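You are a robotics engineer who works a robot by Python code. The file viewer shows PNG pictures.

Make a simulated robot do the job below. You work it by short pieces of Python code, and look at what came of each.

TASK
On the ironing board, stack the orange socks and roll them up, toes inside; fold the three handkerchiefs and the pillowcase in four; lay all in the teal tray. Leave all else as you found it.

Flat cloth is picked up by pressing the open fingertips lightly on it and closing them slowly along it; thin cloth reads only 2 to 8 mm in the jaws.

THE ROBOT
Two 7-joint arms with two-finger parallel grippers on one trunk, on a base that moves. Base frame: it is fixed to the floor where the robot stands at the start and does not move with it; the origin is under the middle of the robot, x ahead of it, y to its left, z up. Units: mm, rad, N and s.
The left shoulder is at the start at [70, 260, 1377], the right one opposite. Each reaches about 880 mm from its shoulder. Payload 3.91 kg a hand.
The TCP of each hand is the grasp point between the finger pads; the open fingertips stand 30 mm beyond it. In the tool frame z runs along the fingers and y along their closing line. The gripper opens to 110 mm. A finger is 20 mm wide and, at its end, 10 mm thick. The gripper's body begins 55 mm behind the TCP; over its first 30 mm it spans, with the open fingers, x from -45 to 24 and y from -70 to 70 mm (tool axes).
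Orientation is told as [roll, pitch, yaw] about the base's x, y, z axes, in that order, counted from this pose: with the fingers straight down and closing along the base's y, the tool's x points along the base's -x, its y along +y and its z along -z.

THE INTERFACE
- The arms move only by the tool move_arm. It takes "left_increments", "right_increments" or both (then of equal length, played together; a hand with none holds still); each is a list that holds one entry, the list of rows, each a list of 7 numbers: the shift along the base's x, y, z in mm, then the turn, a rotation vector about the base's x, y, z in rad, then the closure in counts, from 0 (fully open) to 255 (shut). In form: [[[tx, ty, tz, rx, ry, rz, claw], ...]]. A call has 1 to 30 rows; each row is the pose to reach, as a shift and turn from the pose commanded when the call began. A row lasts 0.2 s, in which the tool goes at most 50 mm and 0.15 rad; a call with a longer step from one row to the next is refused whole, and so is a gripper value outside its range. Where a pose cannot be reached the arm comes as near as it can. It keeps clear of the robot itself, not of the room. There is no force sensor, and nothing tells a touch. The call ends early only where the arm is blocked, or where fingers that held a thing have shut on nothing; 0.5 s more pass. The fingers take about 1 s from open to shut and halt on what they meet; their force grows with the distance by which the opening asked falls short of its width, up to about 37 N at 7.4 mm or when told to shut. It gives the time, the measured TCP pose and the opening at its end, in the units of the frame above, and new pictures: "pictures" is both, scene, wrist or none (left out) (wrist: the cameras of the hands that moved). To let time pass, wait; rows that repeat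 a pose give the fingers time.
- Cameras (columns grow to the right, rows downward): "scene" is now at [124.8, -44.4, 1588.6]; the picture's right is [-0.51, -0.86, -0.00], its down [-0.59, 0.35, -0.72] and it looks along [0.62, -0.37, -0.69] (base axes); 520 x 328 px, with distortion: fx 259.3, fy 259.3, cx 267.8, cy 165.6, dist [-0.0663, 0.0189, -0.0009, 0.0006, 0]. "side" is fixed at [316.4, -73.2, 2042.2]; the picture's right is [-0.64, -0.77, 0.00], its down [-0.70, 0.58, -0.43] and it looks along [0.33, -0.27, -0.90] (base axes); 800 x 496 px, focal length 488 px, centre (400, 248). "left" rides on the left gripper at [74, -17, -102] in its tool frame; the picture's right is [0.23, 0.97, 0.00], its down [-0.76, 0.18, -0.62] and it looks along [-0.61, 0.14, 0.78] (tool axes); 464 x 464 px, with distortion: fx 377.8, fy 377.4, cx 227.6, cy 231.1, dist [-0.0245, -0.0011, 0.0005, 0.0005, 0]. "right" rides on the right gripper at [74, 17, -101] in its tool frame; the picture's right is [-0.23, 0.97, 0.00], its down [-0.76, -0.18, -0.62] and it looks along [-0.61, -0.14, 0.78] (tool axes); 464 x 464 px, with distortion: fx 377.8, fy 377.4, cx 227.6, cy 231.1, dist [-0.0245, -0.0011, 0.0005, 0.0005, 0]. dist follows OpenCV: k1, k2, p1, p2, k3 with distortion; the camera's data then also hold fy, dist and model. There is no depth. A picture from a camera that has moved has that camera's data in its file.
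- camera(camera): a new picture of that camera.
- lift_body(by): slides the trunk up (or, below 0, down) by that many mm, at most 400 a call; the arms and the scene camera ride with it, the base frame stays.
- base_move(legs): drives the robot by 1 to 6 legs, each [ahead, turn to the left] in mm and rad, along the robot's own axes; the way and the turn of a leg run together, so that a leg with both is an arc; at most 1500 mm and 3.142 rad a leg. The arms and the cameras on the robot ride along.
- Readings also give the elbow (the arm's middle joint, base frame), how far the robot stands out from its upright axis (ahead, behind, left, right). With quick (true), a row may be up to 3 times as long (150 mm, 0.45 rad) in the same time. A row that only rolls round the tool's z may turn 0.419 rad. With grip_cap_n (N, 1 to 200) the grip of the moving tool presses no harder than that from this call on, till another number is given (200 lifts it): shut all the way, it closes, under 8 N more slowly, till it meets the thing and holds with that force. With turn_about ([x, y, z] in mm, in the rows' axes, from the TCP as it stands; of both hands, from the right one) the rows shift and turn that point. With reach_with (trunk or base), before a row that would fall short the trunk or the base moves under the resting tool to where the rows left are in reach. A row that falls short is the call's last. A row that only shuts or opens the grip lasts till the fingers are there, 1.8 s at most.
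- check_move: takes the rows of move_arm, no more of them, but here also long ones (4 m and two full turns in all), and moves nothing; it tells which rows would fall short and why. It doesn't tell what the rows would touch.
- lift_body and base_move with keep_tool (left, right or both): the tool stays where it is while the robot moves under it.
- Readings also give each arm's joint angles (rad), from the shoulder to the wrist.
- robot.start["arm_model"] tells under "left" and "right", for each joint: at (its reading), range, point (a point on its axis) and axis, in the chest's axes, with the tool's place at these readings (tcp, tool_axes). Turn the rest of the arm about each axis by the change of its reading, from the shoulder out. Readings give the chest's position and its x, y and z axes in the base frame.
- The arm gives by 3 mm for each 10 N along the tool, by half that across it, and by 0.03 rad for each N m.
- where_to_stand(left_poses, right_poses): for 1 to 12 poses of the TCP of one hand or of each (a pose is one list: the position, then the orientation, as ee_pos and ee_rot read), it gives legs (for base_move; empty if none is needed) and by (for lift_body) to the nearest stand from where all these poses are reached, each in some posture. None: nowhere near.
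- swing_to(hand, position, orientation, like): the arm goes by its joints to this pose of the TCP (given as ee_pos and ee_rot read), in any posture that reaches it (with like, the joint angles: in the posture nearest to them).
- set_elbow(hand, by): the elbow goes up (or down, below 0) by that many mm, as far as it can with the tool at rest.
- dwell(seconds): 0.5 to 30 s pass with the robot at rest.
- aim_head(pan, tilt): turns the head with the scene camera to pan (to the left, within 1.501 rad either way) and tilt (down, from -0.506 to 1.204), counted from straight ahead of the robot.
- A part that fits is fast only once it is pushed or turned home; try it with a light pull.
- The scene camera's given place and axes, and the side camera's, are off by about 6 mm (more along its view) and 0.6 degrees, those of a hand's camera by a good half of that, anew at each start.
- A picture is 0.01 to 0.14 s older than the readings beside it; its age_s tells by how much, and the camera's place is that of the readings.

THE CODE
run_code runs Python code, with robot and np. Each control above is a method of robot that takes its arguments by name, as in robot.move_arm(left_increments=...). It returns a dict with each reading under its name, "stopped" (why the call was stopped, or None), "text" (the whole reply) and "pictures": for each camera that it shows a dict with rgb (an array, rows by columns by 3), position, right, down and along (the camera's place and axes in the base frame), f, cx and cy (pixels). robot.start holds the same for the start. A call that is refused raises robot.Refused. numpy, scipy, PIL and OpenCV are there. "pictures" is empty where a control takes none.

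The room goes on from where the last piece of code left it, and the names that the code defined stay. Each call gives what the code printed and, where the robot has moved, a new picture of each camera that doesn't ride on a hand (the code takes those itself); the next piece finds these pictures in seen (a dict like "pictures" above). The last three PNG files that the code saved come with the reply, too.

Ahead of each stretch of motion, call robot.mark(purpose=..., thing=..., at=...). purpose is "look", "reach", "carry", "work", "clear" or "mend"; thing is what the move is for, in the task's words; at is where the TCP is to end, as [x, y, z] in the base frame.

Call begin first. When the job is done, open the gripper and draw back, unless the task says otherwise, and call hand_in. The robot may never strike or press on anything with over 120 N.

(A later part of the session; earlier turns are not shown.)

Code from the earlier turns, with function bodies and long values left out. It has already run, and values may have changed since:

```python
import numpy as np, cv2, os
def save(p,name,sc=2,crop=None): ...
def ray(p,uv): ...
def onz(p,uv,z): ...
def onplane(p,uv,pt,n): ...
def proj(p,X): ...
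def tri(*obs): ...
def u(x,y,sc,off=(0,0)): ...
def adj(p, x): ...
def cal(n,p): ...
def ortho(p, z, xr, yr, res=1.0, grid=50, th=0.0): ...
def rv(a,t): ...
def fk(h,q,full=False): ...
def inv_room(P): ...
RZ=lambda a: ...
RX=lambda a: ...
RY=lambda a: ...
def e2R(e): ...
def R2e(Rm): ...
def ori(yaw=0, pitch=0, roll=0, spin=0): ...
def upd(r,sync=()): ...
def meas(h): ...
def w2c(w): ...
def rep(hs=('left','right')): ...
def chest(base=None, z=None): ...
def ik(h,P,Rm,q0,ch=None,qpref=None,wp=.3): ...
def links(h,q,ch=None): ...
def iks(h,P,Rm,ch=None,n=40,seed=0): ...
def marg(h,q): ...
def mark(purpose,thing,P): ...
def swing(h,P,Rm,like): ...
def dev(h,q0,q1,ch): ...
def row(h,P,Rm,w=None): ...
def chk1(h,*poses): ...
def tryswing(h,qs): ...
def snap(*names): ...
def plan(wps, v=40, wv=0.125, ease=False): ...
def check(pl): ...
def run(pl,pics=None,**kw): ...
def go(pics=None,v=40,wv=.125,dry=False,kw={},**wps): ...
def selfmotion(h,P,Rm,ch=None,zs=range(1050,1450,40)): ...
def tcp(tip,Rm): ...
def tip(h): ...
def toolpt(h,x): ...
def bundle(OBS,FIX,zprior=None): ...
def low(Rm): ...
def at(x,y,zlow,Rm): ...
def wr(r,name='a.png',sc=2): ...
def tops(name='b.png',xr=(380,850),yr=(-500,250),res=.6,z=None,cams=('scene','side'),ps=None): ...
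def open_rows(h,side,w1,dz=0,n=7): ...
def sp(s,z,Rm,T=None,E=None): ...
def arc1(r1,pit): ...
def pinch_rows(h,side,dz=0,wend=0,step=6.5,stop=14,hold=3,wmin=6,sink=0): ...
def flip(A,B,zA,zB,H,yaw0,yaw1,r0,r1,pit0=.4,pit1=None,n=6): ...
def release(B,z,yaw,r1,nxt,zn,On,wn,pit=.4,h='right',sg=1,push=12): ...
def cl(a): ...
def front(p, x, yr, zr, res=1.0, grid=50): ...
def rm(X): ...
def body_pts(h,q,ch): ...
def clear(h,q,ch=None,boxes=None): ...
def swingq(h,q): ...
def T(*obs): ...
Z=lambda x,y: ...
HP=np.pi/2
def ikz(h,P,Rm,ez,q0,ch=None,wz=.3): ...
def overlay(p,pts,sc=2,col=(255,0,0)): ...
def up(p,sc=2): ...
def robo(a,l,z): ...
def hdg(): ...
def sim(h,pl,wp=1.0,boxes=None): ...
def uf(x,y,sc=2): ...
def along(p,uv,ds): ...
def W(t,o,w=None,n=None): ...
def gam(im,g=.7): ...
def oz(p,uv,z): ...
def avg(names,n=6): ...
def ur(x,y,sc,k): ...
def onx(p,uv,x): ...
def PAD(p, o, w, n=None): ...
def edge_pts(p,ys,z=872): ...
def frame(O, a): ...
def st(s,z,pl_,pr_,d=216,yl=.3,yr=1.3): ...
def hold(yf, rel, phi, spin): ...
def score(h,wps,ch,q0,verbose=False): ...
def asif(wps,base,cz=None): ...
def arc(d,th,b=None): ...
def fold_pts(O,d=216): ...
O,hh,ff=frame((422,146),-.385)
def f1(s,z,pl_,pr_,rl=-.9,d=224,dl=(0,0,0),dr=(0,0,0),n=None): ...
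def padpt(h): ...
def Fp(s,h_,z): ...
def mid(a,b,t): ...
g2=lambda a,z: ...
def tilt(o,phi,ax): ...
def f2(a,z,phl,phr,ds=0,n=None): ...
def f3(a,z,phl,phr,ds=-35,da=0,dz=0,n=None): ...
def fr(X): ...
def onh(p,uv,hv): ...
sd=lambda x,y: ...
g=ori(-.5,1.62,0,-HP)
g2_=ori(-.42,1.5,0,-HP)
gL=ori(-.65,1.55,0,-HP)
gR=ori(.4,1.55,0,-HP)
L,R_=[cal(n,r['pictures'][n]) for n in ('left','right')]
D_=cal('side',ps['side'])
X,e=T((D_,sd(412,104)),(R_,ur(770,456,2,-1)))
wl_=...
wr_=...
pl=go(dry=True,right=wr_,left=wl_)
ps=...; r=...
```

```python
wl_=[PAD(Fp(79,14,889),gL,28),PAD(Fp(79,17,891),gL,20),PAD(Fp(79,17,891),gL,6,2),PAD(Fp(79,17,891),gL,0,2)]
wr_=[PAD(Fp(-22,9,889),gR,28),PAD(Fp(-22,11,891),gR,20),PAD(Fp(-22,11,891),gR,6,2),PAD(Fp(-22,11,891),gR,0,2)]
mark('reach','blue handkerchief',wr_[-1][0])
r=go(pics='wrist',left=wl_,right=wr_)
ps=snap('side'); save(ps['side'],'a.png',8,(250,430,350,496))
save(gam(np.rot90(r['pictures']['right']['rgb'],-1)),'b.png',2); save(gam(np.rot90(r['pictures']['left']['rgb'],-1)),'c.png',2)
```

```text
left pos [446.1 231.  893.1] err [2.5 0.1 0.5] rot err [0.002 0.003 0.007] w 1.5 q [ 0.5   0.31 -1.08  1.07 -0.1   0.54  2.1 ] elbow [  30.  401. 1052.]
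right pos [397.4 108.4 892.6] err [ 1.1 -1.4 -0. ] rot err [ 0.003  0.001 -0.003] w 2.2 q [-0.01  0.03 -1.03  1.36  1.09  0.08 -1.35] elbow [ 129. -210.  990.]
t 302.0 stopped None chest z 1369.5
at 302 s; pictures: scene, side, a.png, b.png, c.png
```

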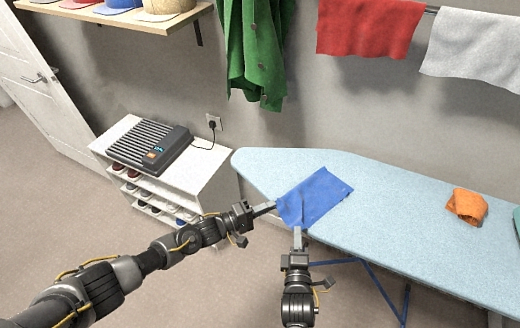

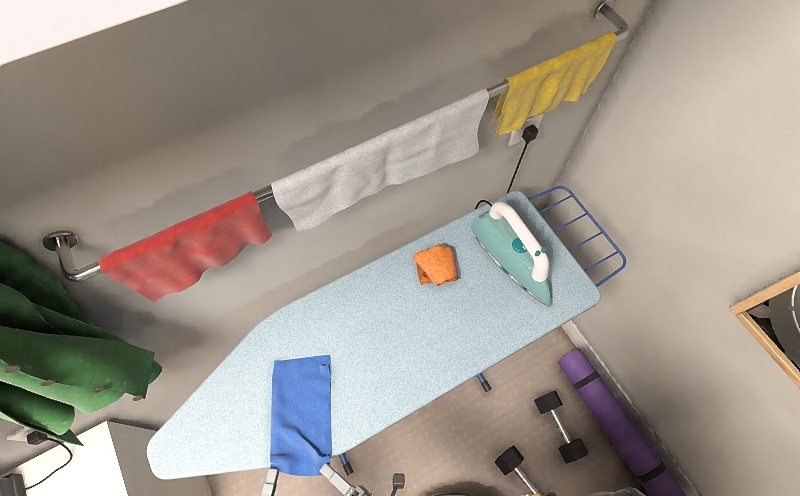

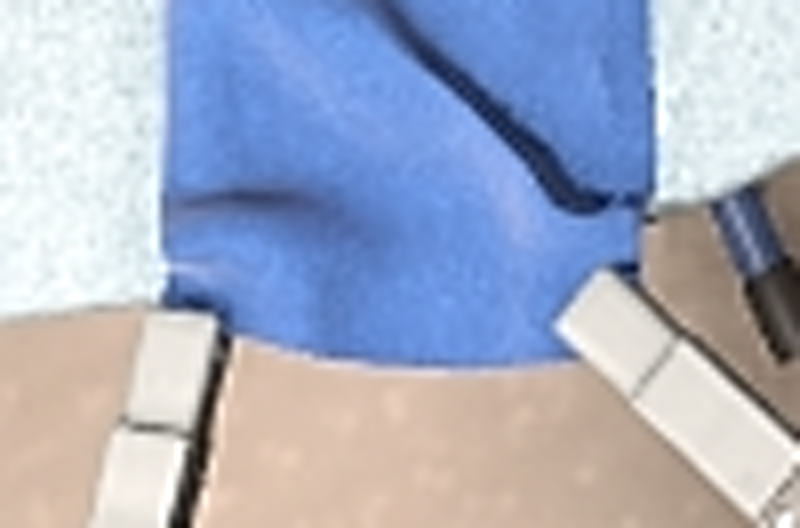

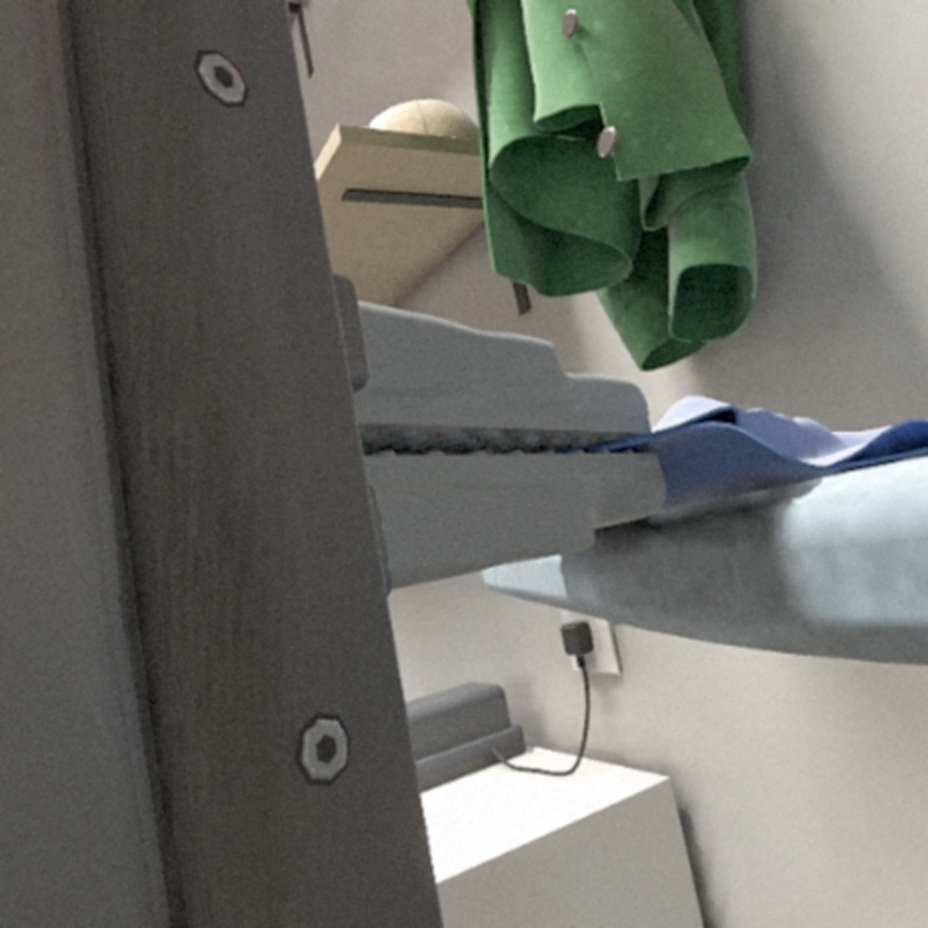

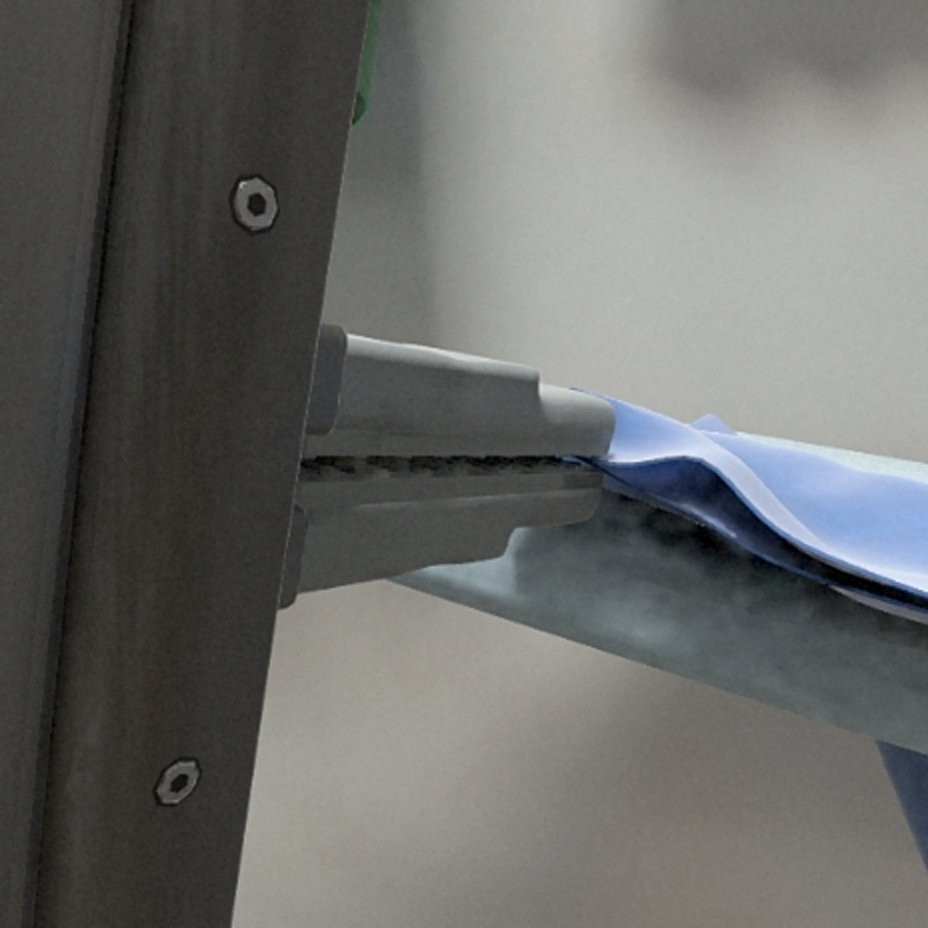

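```python
def f4(a,z,phl,phr,ds=0,da=0,dz=0,n=None):
    return (W(Fp(80+ds,a+2.5,z),tilt(gL,phl,ff),None,n),W(Fp(-22+ds,a-2.5+da,z+dz),tilt(gR,phr,ff),None,n))
seq=[f4(14,935,.15,.15,0,2,-2),f4(10,1050,.25,.2,0,0,-8),f4(-12,1140,.3,.25,5,0,-10)]
w_=dict(left=[s[0] for s in seq],right=[s[1] for s in seq])
mark('work','blue handkerchief',w_['right'][-1][0])
r=go(pics='wrist',v=30,**w_)
ps=avg(('scene','side'),3)
save(ps['side'],'a.png',8,(225,440,355,496)); save(gam(np.rot90(r['pictures']['right']['rgb'],-1)),'b.png',1.5); save(gam(np.rot90(r['pictures']['left']['rgb'],-1)),'c.png',1.5)
```

```text
10 rows: right hand would fall short: row 10 (row 10: the arm would meet the robot's body; short by 11.0 mm and 0.0 rad; the last pose is in reach with the trunk moved by 50.0 mm; with reach_with the robot looks for a place from which the rows are in reach)
Traceback (most recent call last):
  File "code150", line 7, in <module>
    r=go(pics='wrist',v=30,**w_)
  File "code21", line 51, in go
    raise RuntimeError('not in reach')
RuntimeError: not in reach
at 302 s; pictures: scene, side
```

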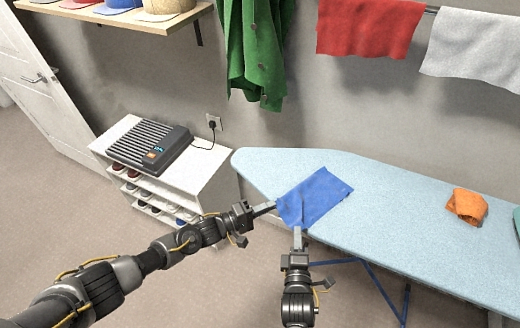

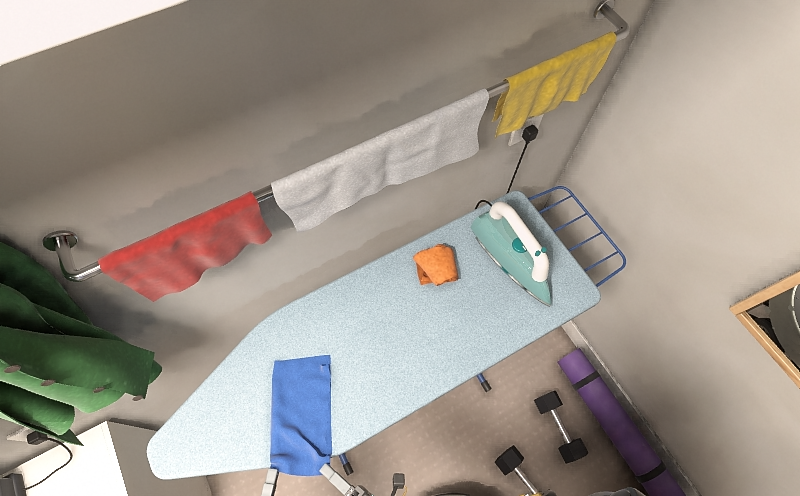

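```python
seq=[f4(14,935,.15,.15,0,2,-2),f4(8,1030,.25,.2,0,0,-8),f4(-10,1090,.3,.25,5,0,-10)]
w_=dict(left=[s[0] for s in seq],right=[s[1] for s in seq])
mark('work','blue handkerchief',w_['right'][-1][0]+[0,0,50])
r=go(v=30,**w_)
r=upd(robot.lift_body(by=50),('left','right')); rep()
ps=avg(('scene','side','left','right'),3)
save(ps['side'],'a.png',8,(225,440,355,496)); save(gam(np.rot90(ps['right']['rgb'],-1)),'b.png',1.5); save(gam(np.rot90(ps['left']['rgb'],-1)),'c.png',1.5)
```

```text
left pos [ 425.4  245.  1098.9] err [ 0.9 -0.2 -0.3] rot err [0.002 0.002 0.005] w 1.5 q [ 0.76  0.61 -1.01  1.89 -0.47 -0.22  2.66] elbow [  25.  518. 1146.]
right pos [ 377.8  122.9 1085.2] err [ 0.7 -0.  -0.7] rot err [ 0.002 -0.003 -0.004] w 2.2 q [-0.04 -0.12 -1.    2.14  1.19 -0.4  -2.04] elbow [  94. -167.  997.]
t 305.1 stopped None chest z 1370.2
left pos [ 426.   245.3 1148.7] err [0. 0. 0.] rot err [0. 0. 0.] w 1.5 q [ 0.76  0.61 -1.01  1.89 -0.47 -0.22  2.66] elbow [  25.  518. 1195.]
right pos [ 377.9  123.2 1134.9] err [0. 0. 0.] rot err [0. 0. 0.] w 2.2 q [-0.04 -0.12 -1.    2.14  1.19 -0.4  -2.04] elbow [  94. -167. 1047.]
t 306.6 stopped None chest z 1419.6
at 308 s; pictures: scene, side, a.png, b.png, c.png
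```

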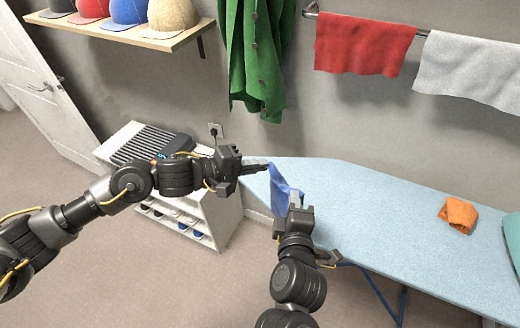

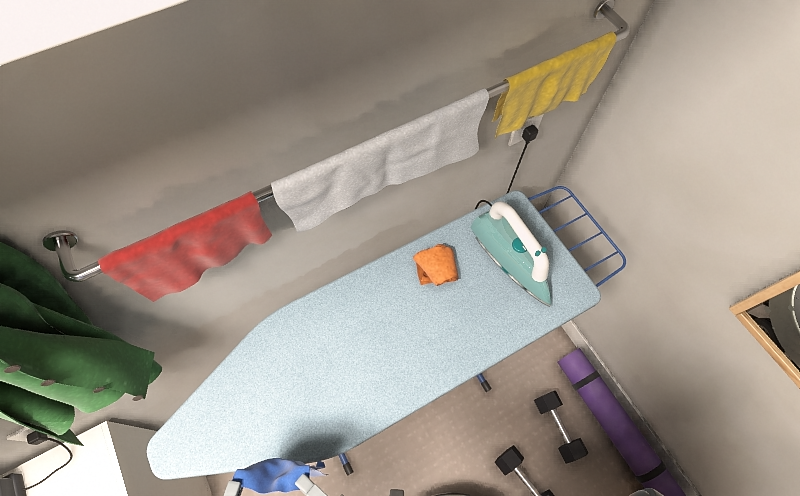

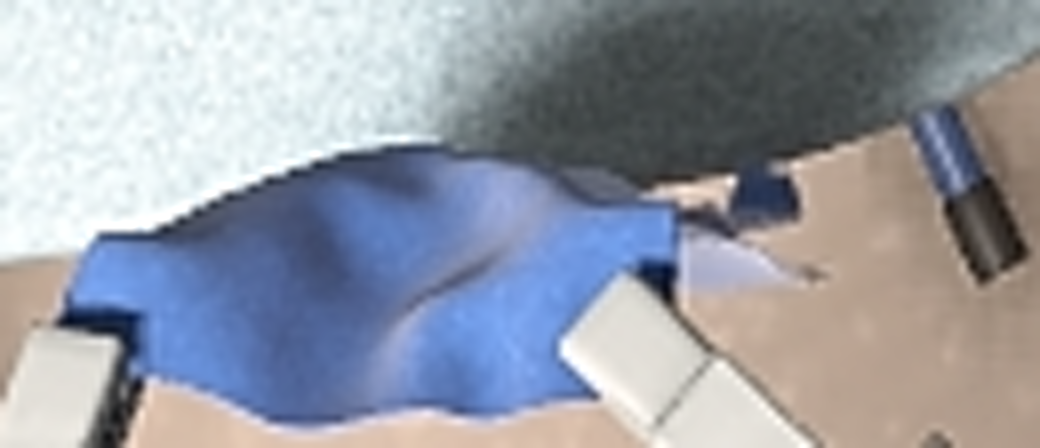

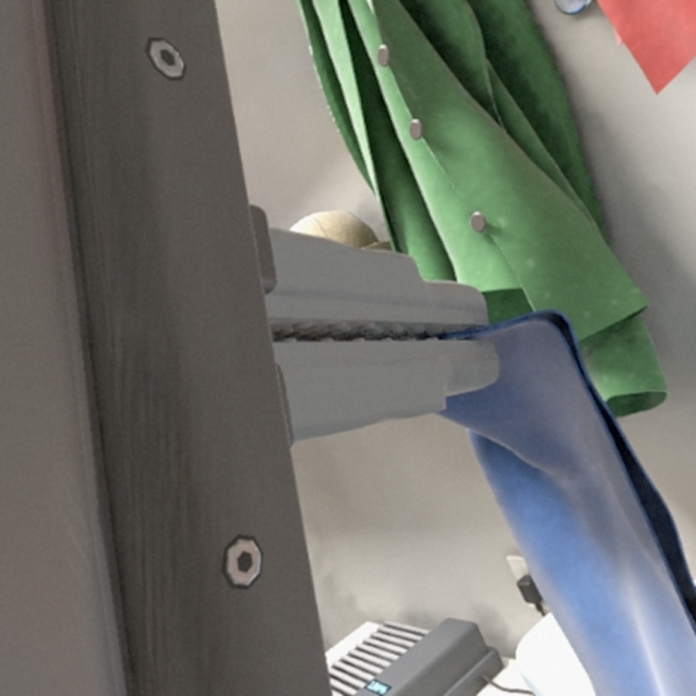

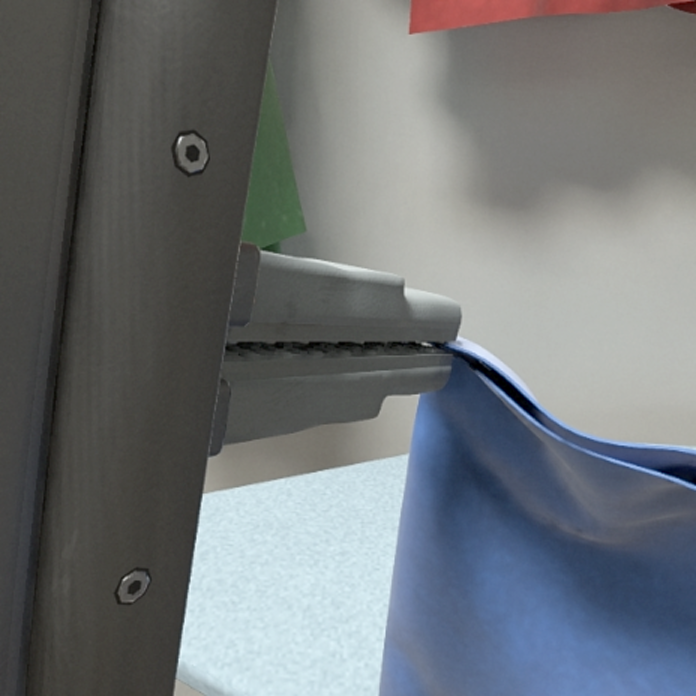

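```python
def f4(a,z,phl,phr,ds=5,da=0,dz=0,n=None):
    return (W(Fp(84+ds,a+2.5,z),tilt(gL,phl,ff),None,n),W(Fp(-24.5+ds,a-2.5+da,z+dz),tilt(gR,phr,ff),None,n))
seq=[f4(-13,1136,.3,.25,dz=-9,n=2),f4(-11,1102,.3,.25,dz=-9,n=2),f4(45,1080,.35,.28,da=-2,dz=-8),f4(105,1042,.45,.3,da=-4,dz=-7),f4(160,992,.5,.35,da=-5,dz=-6)]
w_=dict(left=[s[0] for s in seq],right=[s[1] for s in seq])
mark('work','blue handkerchief',w_['right'][-1][0])
r=go(pics='wrist',v=25,**w_)
ps=avg(('scene','side'),3)
tops('a.png',(380,680),(20,320),.4,882,ps=ps)
```

```text
left pos [ 585.8  183.3 1006.2] err [ 0.  -0.8 -0.2] rot err [-0.001  0.     0.002] w 1.5 q [ 0.93  0.06 -1.17  0.85 -0.49  0.06  2.43] elbow [ 181.  367. 1202.]
right pos [530.1  57.3 994.5] err [ 0.3 -1.2  0.6] rot err [ 0.001  0.006 -0.   ] w 2.2 q [ 0.12  0.28 -0.81  1.71  0.74 -0.48 -1.11] elbow [ 218. -277. 1056.]
t 311.1 stopped None chest z 1420.1
at 311 s; pictures: scene, side, a.png
```

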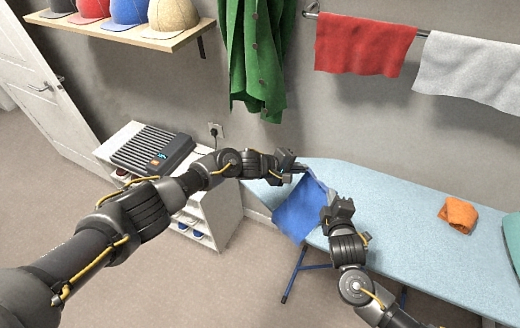

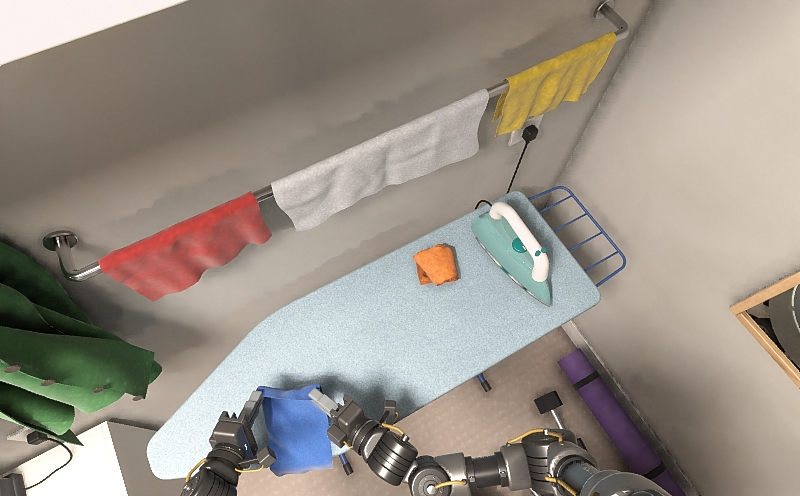

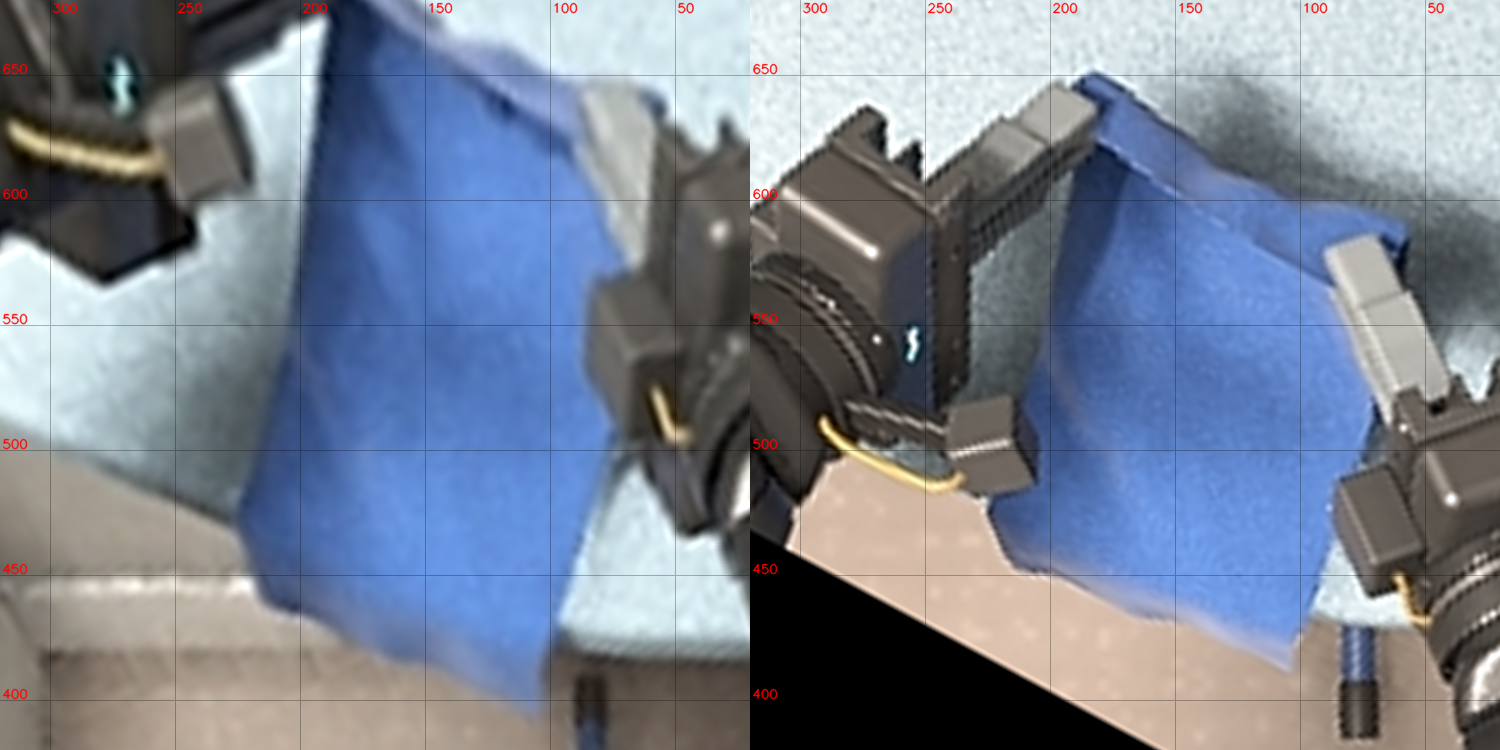

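```python
seq=[f4(168,991,.5,.35,da=-5,dz=-6),f4(130,990,.45,.35,ds=3,da=0,dz=-3),f4(75,958,.35,.28,ds=1,da=6),f4(30,912,.2,.15,ds=0,da=10),f4(7,892,.1,.1,ds=0,da=10,n=2)]
w_=dict(left=[s[0] for s in seq],right=[s[1] for s in seq])
mark('work','blue handkerchief',w_['right'][-1][0])
r=go(pics='wrist',v=25,**w_)
ps=avg(('scene','side'),3)
tops('a.png',(380,680),(20,320),.4,884,ps=ps); save(gam(np.rot90(r['pictures']['right']['rgb'],-1)),'b.png',1.5); save(gam(np.rot90(r['pictures']['left']['rgb'],-1)),'c.png',1.5)
```

```text
left pos [438.  238.4 895.6] err [-0.7  0.   0.1] rot err [-0.002  0.001 -0.001] w 1.5 q [ 0.52  0.28 -1.14  0.91 -0.11  0.58  2.11] elbow [  41.  392. 1103.]
right pos [399.8 105.  895.2] err [ 1.  -1.1  0.5] rot err [-0.002  0.004  0.002] w 2.2 q [-0.02 -0.   -0.95  1.21  1.    0.12 -1.21] elbow [ 121. -201. 1041.]
t 314.7 stopped None chest z 1419.7
at 315 s; pictures: scene, side, a.png, b.png, c.png
```

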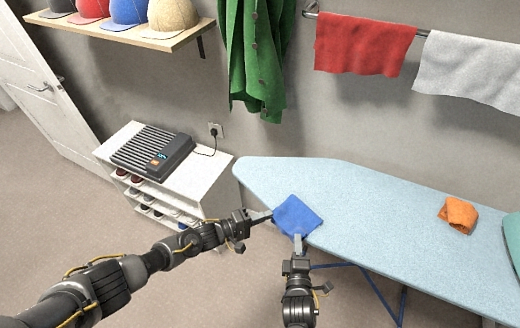

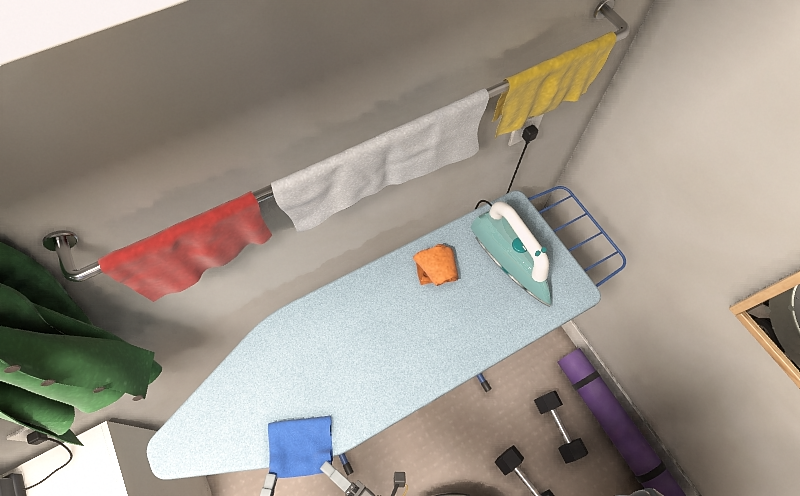

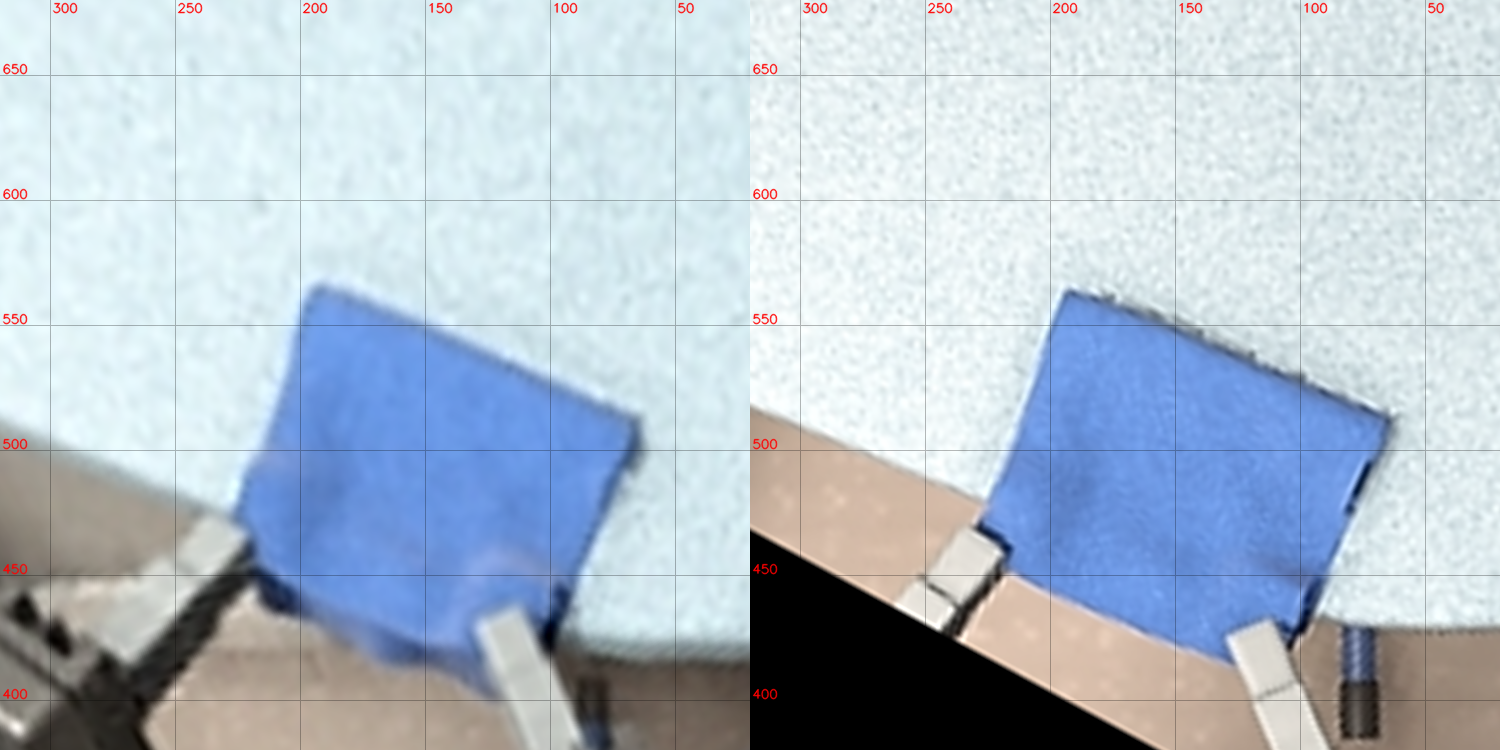

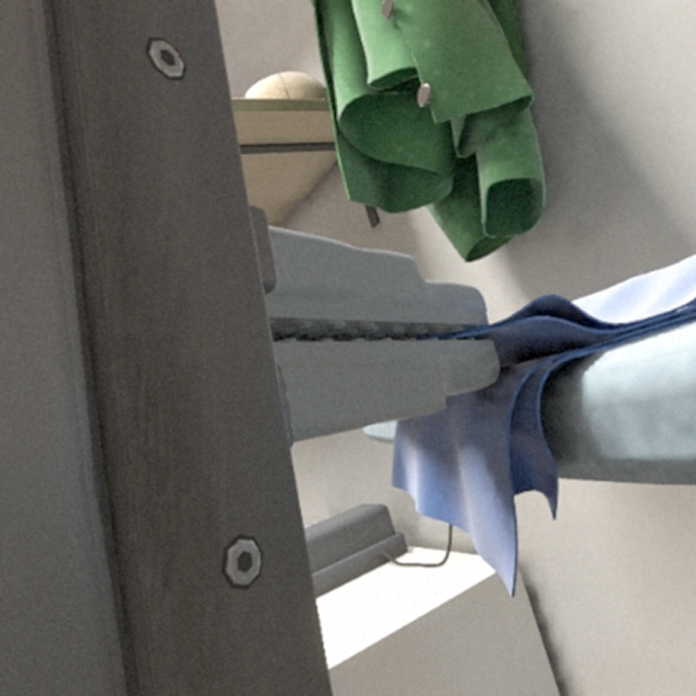

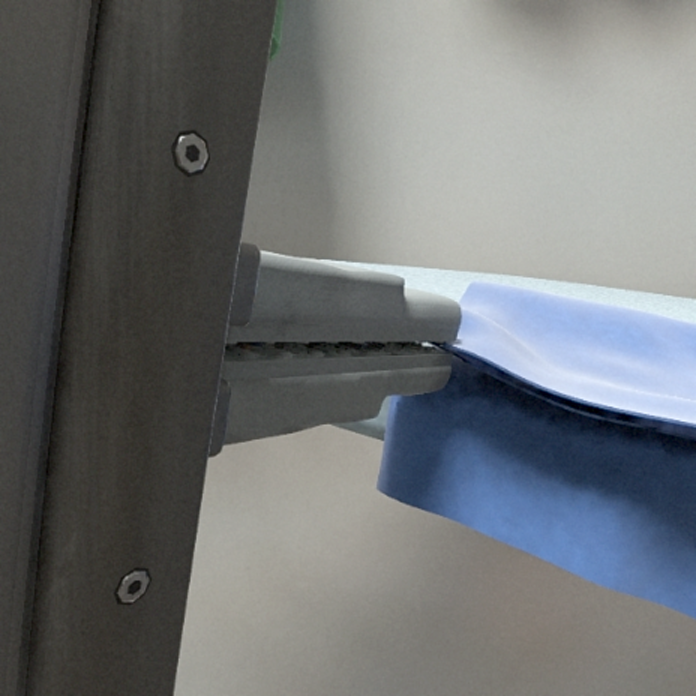

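```python
L,R_=[cal(n,r['pictures'][n]) for n in ('left','right')]; S=cal('scene',ps['scene'])
X,e=T((L,ur(378,490,1.5,-1)),(R_,ur(393,485,1.5,-1))); print('crease corner',fr(X),e)
for xy in ((513,595),(556,518),(450,523)): print(xy,[onh(R_,ur(*xy,1.5,-1),hv).tolist() for hv in (4,10,16,22)])
print([onh(L,ur(696,615,1.5,-1),hv).tolist() for hv in (4,10,16)])
```

```text
crease corner [ 88.4   5.5 846.9] [1.1, 1.1]
(513, 595) [[-41.7, 4.0, 837.7], [-20.6, 10.0, 829.2], [0.6, 16.0, 820.7], [21.7, 22.0, 812.1]]
(556, 518) [[-76.6, 4.0, 859.9], [-61.7, 10.0, 855.3], [-46.8, 16.0, 850.8], [-31.9, 22.0, 846.2]]
(450, 523) [[-4.3, 4.0, 846.1], [23.5, 10.0, 839.1], [51.4, 16.0, 832.1], [79.3, 22.0, 825.1]]
[[7.5, 4.0, 844.9], [5.9, 10.0, 841.3], [4.3, 16.0, 837.7]]
at 315 s; pictures: none, as the robot has not moved
```

```python
seq=[f4(45,935,.25,.2,ds=0,da=8),f4(105,1010,.4,.3,ds=0,da=2,dz=-4),f4(144,1072,.45,.35,ds=0,da=-4,dz=-7),f4(144,1072,.45,.35,ds=0,da=-4,dz=-7),f4(163,1030,.48,.35,ds=0,da=-4,dz=-6),f4(140,995,.45,.35,ds=0,da=0,dz=-3),f4(75,960,.35,.28,ds=0,da=6),f4(30,912,.2,.15,ds=0,da=10),f4(7,892,.1,.1,ds=0,da=10,n=2)]
w_=dict(left=[s[0] for s in seq],right=[s[1] for s in seq])
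mark('mend','blue handkerchief',w_['right'][-1][0])
r=go(pics='wrist',v=30,**w_)
ps=avg(('scene','side'),3)
tops('a.png',(380,680),(20,320),.4,884,ps=ps); save(gam(np.rot90(r['pictures']['right']['rgb'],-1)),'b.png',1.5); save(gam(np.rot90(r['pictures']['left']['rgb'],-1)),'c.png',1.5)
```

```text
left pos [439.3 238.1 896. ] err [ 0.6 -0.2  0.5] rot err [-0.002  0.003  0.001] w 1.5 q [ 0.52  0.28 -1.15  0.91 -0.1   0.58  2.13] elbow [  43.  392. 1104.]
right pos [399.3 105.1 894.9] err [ 0.5 -1.   0.2] rot err [0.001 0.002 0.003] w 2.2 q [-0.01 -0.   -0.96  1.2   1.01  0.12 -1.2 ] elbow [ 123. -201. 1041.]
t 320.4 stopped None chest z 1419.5
at 320 s; pictures: scene, side, a.png, b.png, c.png
```

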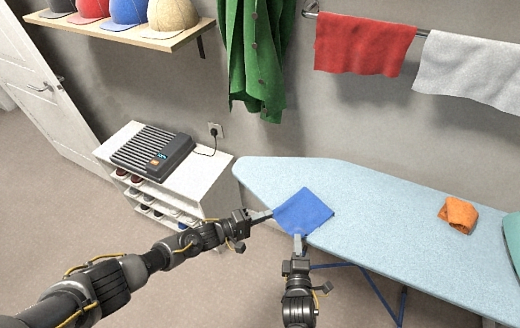

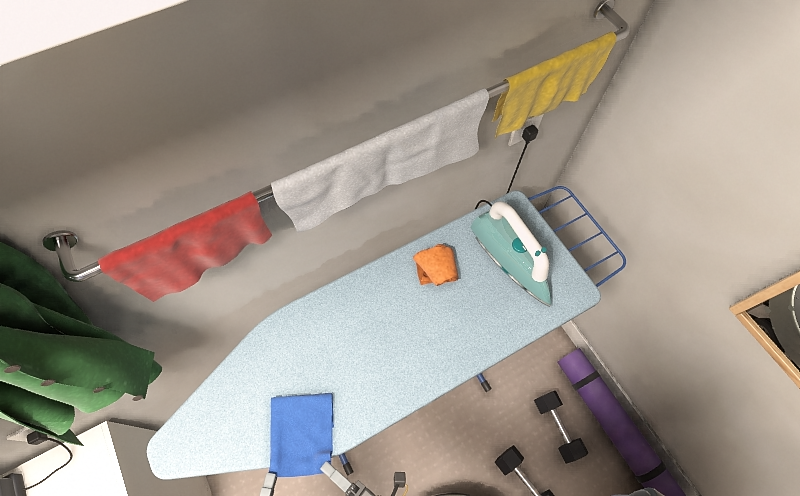

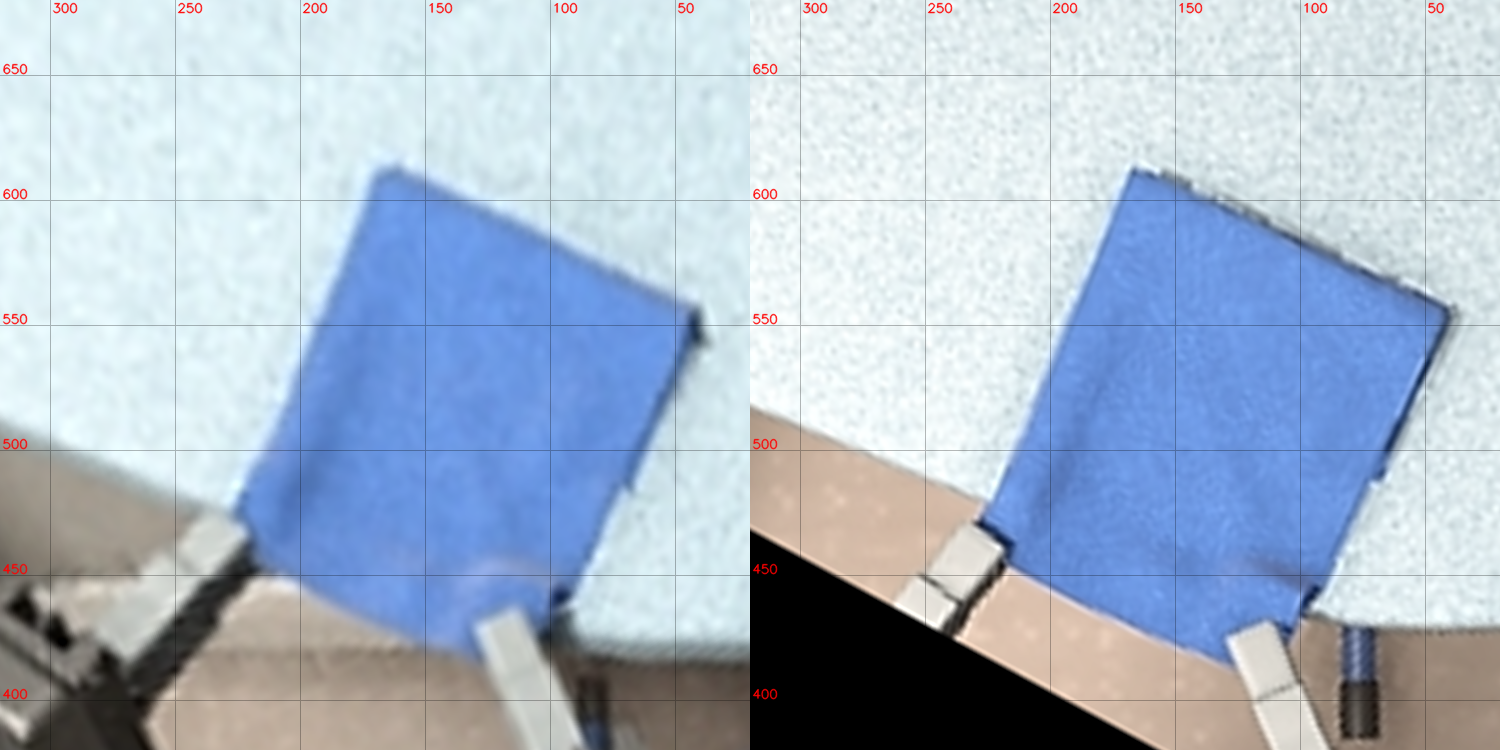

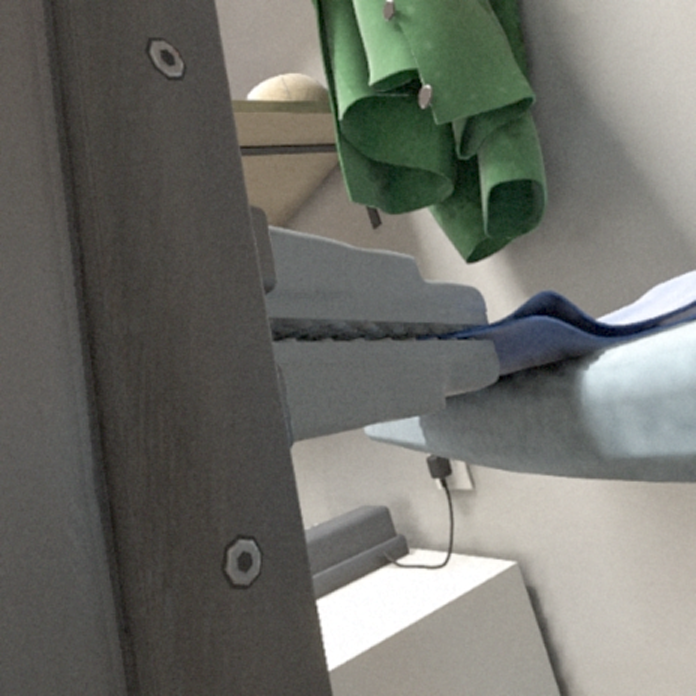

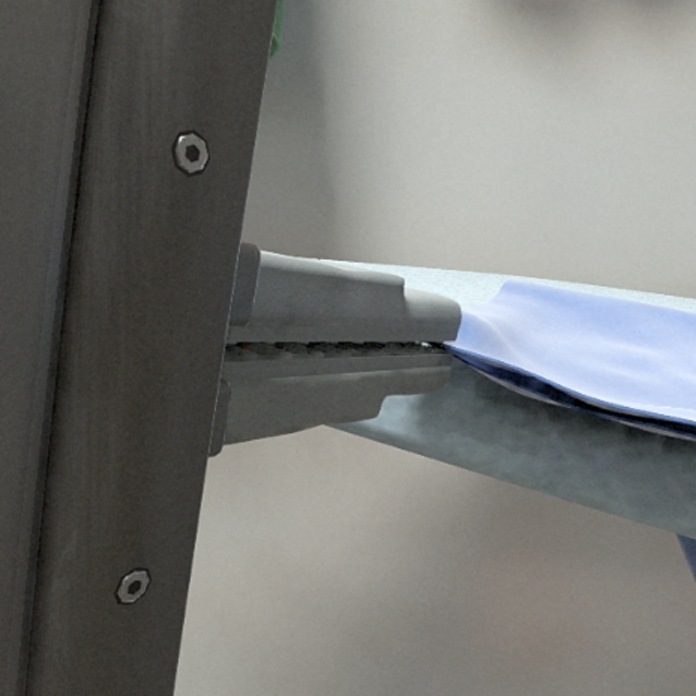

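```python
seq=[f4(25,950,.2,.15,ds=0,da=6),f4(15,1060,.28,.22,ds=0,da=0,dz=-7),f4(-12,1146,.3,.25,ds=0,dz=-9),f4(-13,1146,.3,.25,ds=0,dz=-9,n=2),f4(-12,1115,.3,.25,ds=0,dz=-9,n=2),f4(3,1113,.3,.25,ds=0,dz=-9,n=1),f4(48,1072,.35,.28,ds=0,da=-2,dz=-8),f4(100,1025,.45,.3,ds=0,da=-3,dz=-6),f4(135,985,.45,.35,ds=0,da=-2,dz=-4),f4(80,958,.35,.28,ds=0,da=6),f4(32,912,.2,.15,ds=0,da=10),f4(8,892,.1,.1,ds=0,da=9,n=2)]
w_=dict(left=[s[0] for s in seq],right=[s[1] for s in seq])
mark('mend','blue handkerchief',w_['right'][-1][0])
r=go(pics='wrist',v=30,**w_)
ps=avg(('scene','side'),3)
tops('a.png',(380,680),(20,320),.4,884,ps=ps); save(gam(np.rot90(r['pictures']['right']['rgb'],-1)),'b.png',1.5); save(gam(np.rot90(r['pictures']['left']['rgb'],-1)),'c.png',1.5)
```

```text
left pos [439.8 237.4 895.6] err [ 0.2 -0.6  0.1] rot err [0.001 0.001 0.001] w 1.5 q [ 0.52  0.27 -1.14  0.91 -0.11  0.58  2.11] elbow [  43.  391. 1103.]
right pos [398.6 105.4 895.5] err [-0.2 -0.7  0.8] rot err [-0.002  0.004  0.002] w 2.2 q [-0.03 -0.01 -0.93  1.22  0.98  0.13 -1.22] elbow [ 118. -201. 1041.]
t 328.2 stopped None chest z 1419.3
at 328 s; pictures: scene, side, a.png, b.png, c.png
```

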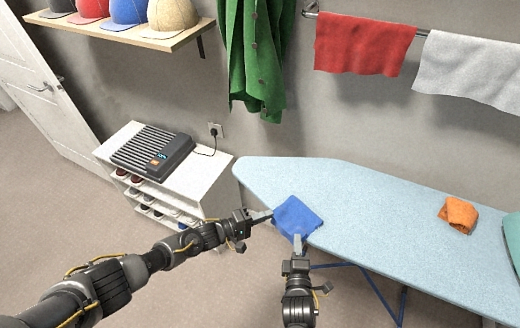

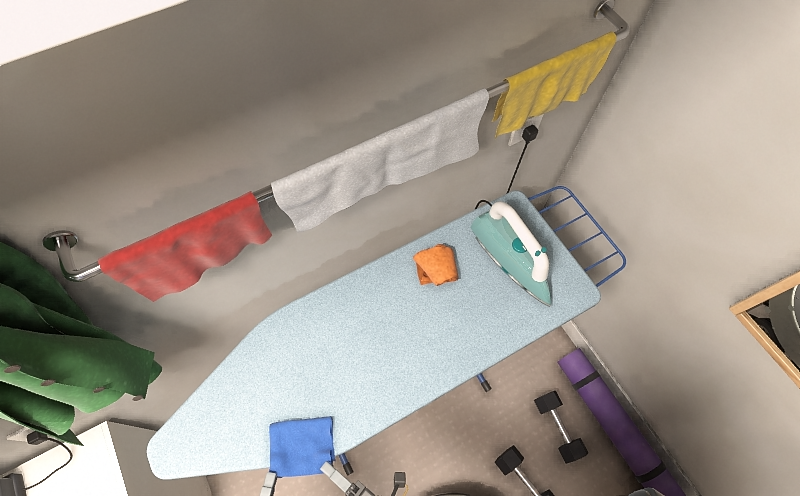

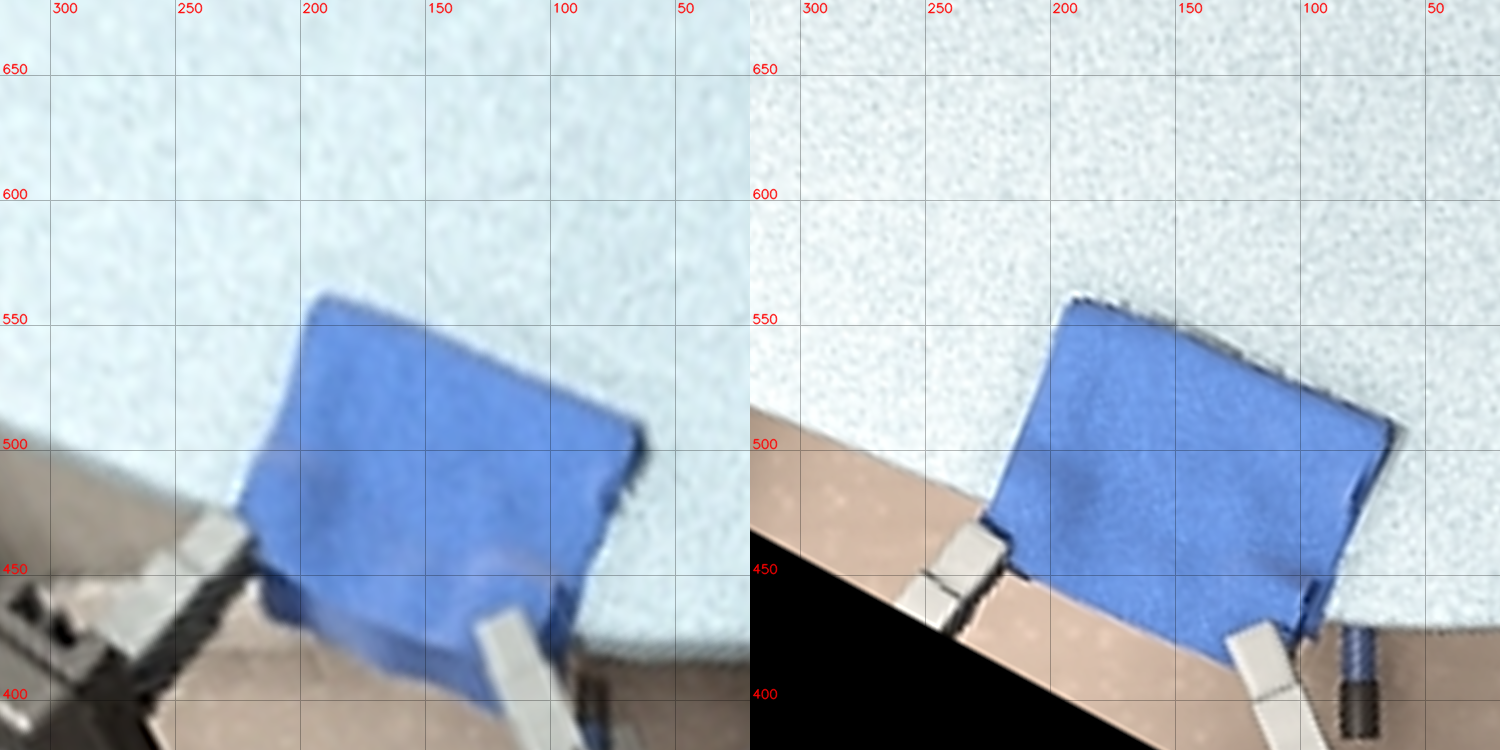

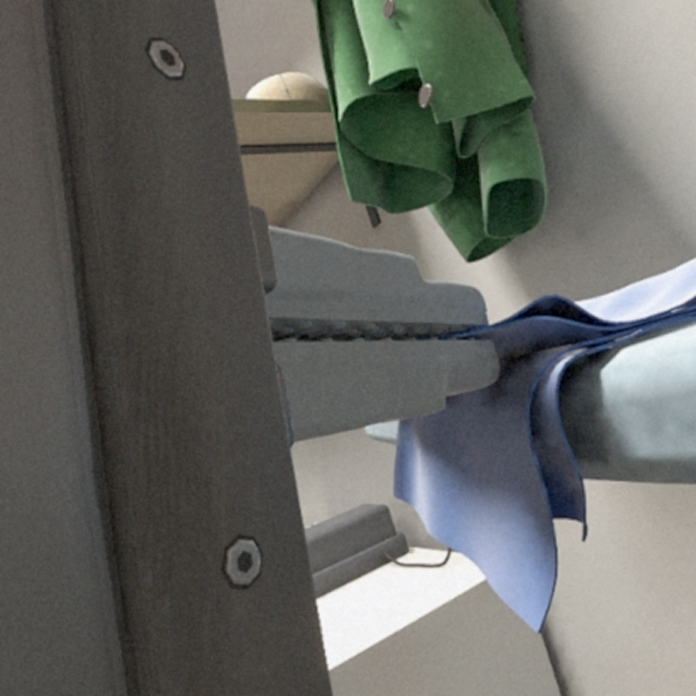

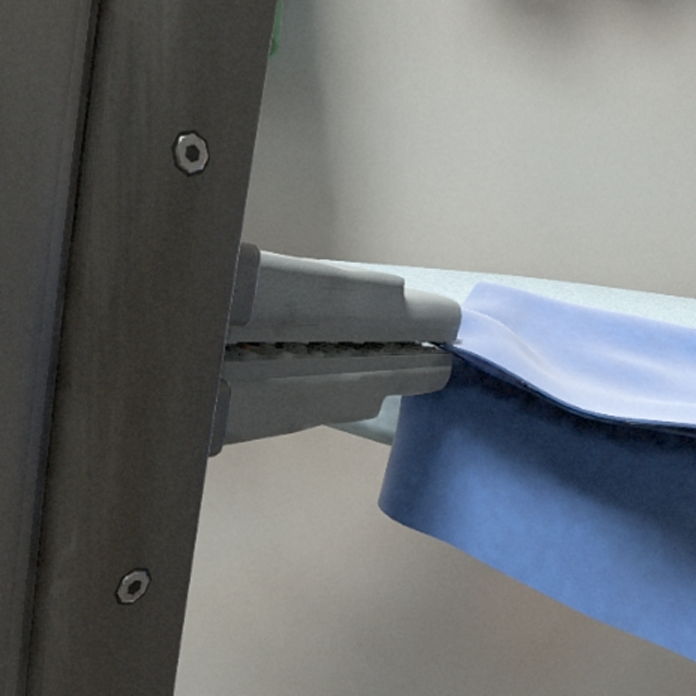

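```python
L,R_=[cal(n,r['pictures'][n]) for n in ('left','right')]
X,e=T((L,ur(380,510,1.5,-1)),(R_,ur(395,495,1.5,-1))); print('crease corner',fr(X),e)
for xy in ((540,632),(586,541)): print(xy,[onh(R_,ur(*xy,1.5,-1),hv).tolist() for hv in (4,10,16,22)])
print([onh(L,ur(696,660,1.5,-1),hv).tolist() for hv in (4,10,16)])
for p in ((561,193),(512,64)): print(fr((*p,884)))
print(fr(tip('left')),fr(tip('right')))
```

```text
crease corner [ 85.3   3.4 843.4] [1.2, 1.2]
(540, 632) [[-47.2, 4.0, 831.6], [-27.8, 10.0, 822.4], [-8.4, 16.0, 813.1], [11.0, 22.0, 803.9]]
(586, 541) [[-81.0, 4.0, 856.9], [-67.5, 10.0, 852.1], [-53.9, 16.0, 847.2], [-40.4, 22.0, 842.3]]
[[5.0, 4.0, 835.0], [3.3, 10.0, 830.8], [1.6, 16.0, 826.7]]
[ 95.8 111.2 884. ]
[-42.2 114.2 884. ]
[ 83.6  10.9 892. ] [-25.2  14.6 892.6]
at 328 s; pictures: none, as the robot has not moved
```

```python
seq=[f4(22,950,.2,.15,ds=0,da=6),f4(36,1050,.3,.22,ds=0,da=0,dz=-7),f4(48,1101,.35,.28,ds=0,da=-2,dz=-9,n=3),f4(100,1052,.45,.3,ds=0,da=-3,dz=-7,n=3),f4(142,1000,.45,.35,ds=0,da=-2,dz=-4,n=3)]
w_=dict(left=[s[0] for s in seq],right=[s[1] for s in seq])
mark('mend','blue handkerchief',w_['right'][-1][0])
r=go(v=30,**w_)
ps=avg(('scene','side'),3)
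tops('a.png',(380,680),(20,320),.4,882,ps=ps); save(ps['scene'],'b.png',10,(255,185,335,255))
```

```text
left pos [ 567.3  185.5 1012.7] err [ 0.7 -1.1 -0.5] rot err [ 0.    -0.007 -0.004] w 1.5 q [ 0.89  0.14 -1.19  1.   -0.42  0.04  2.45] elbow [ 160.  390. 1189.]
right pos [ 514.6   58.5 1004.3] err [ 0.6 -0.9  0.4] rot err [-0.    -0.002  0.   ] w 2.2 q [ 0.09  0.26 -0.8   1.77  0.78 -0.49 -1.18] elbow [ 206. -277. 1052.]
t 332.8 stopped None chest z 1419.8
at 333 s; pictures: scene, side, a.png, b.png
```

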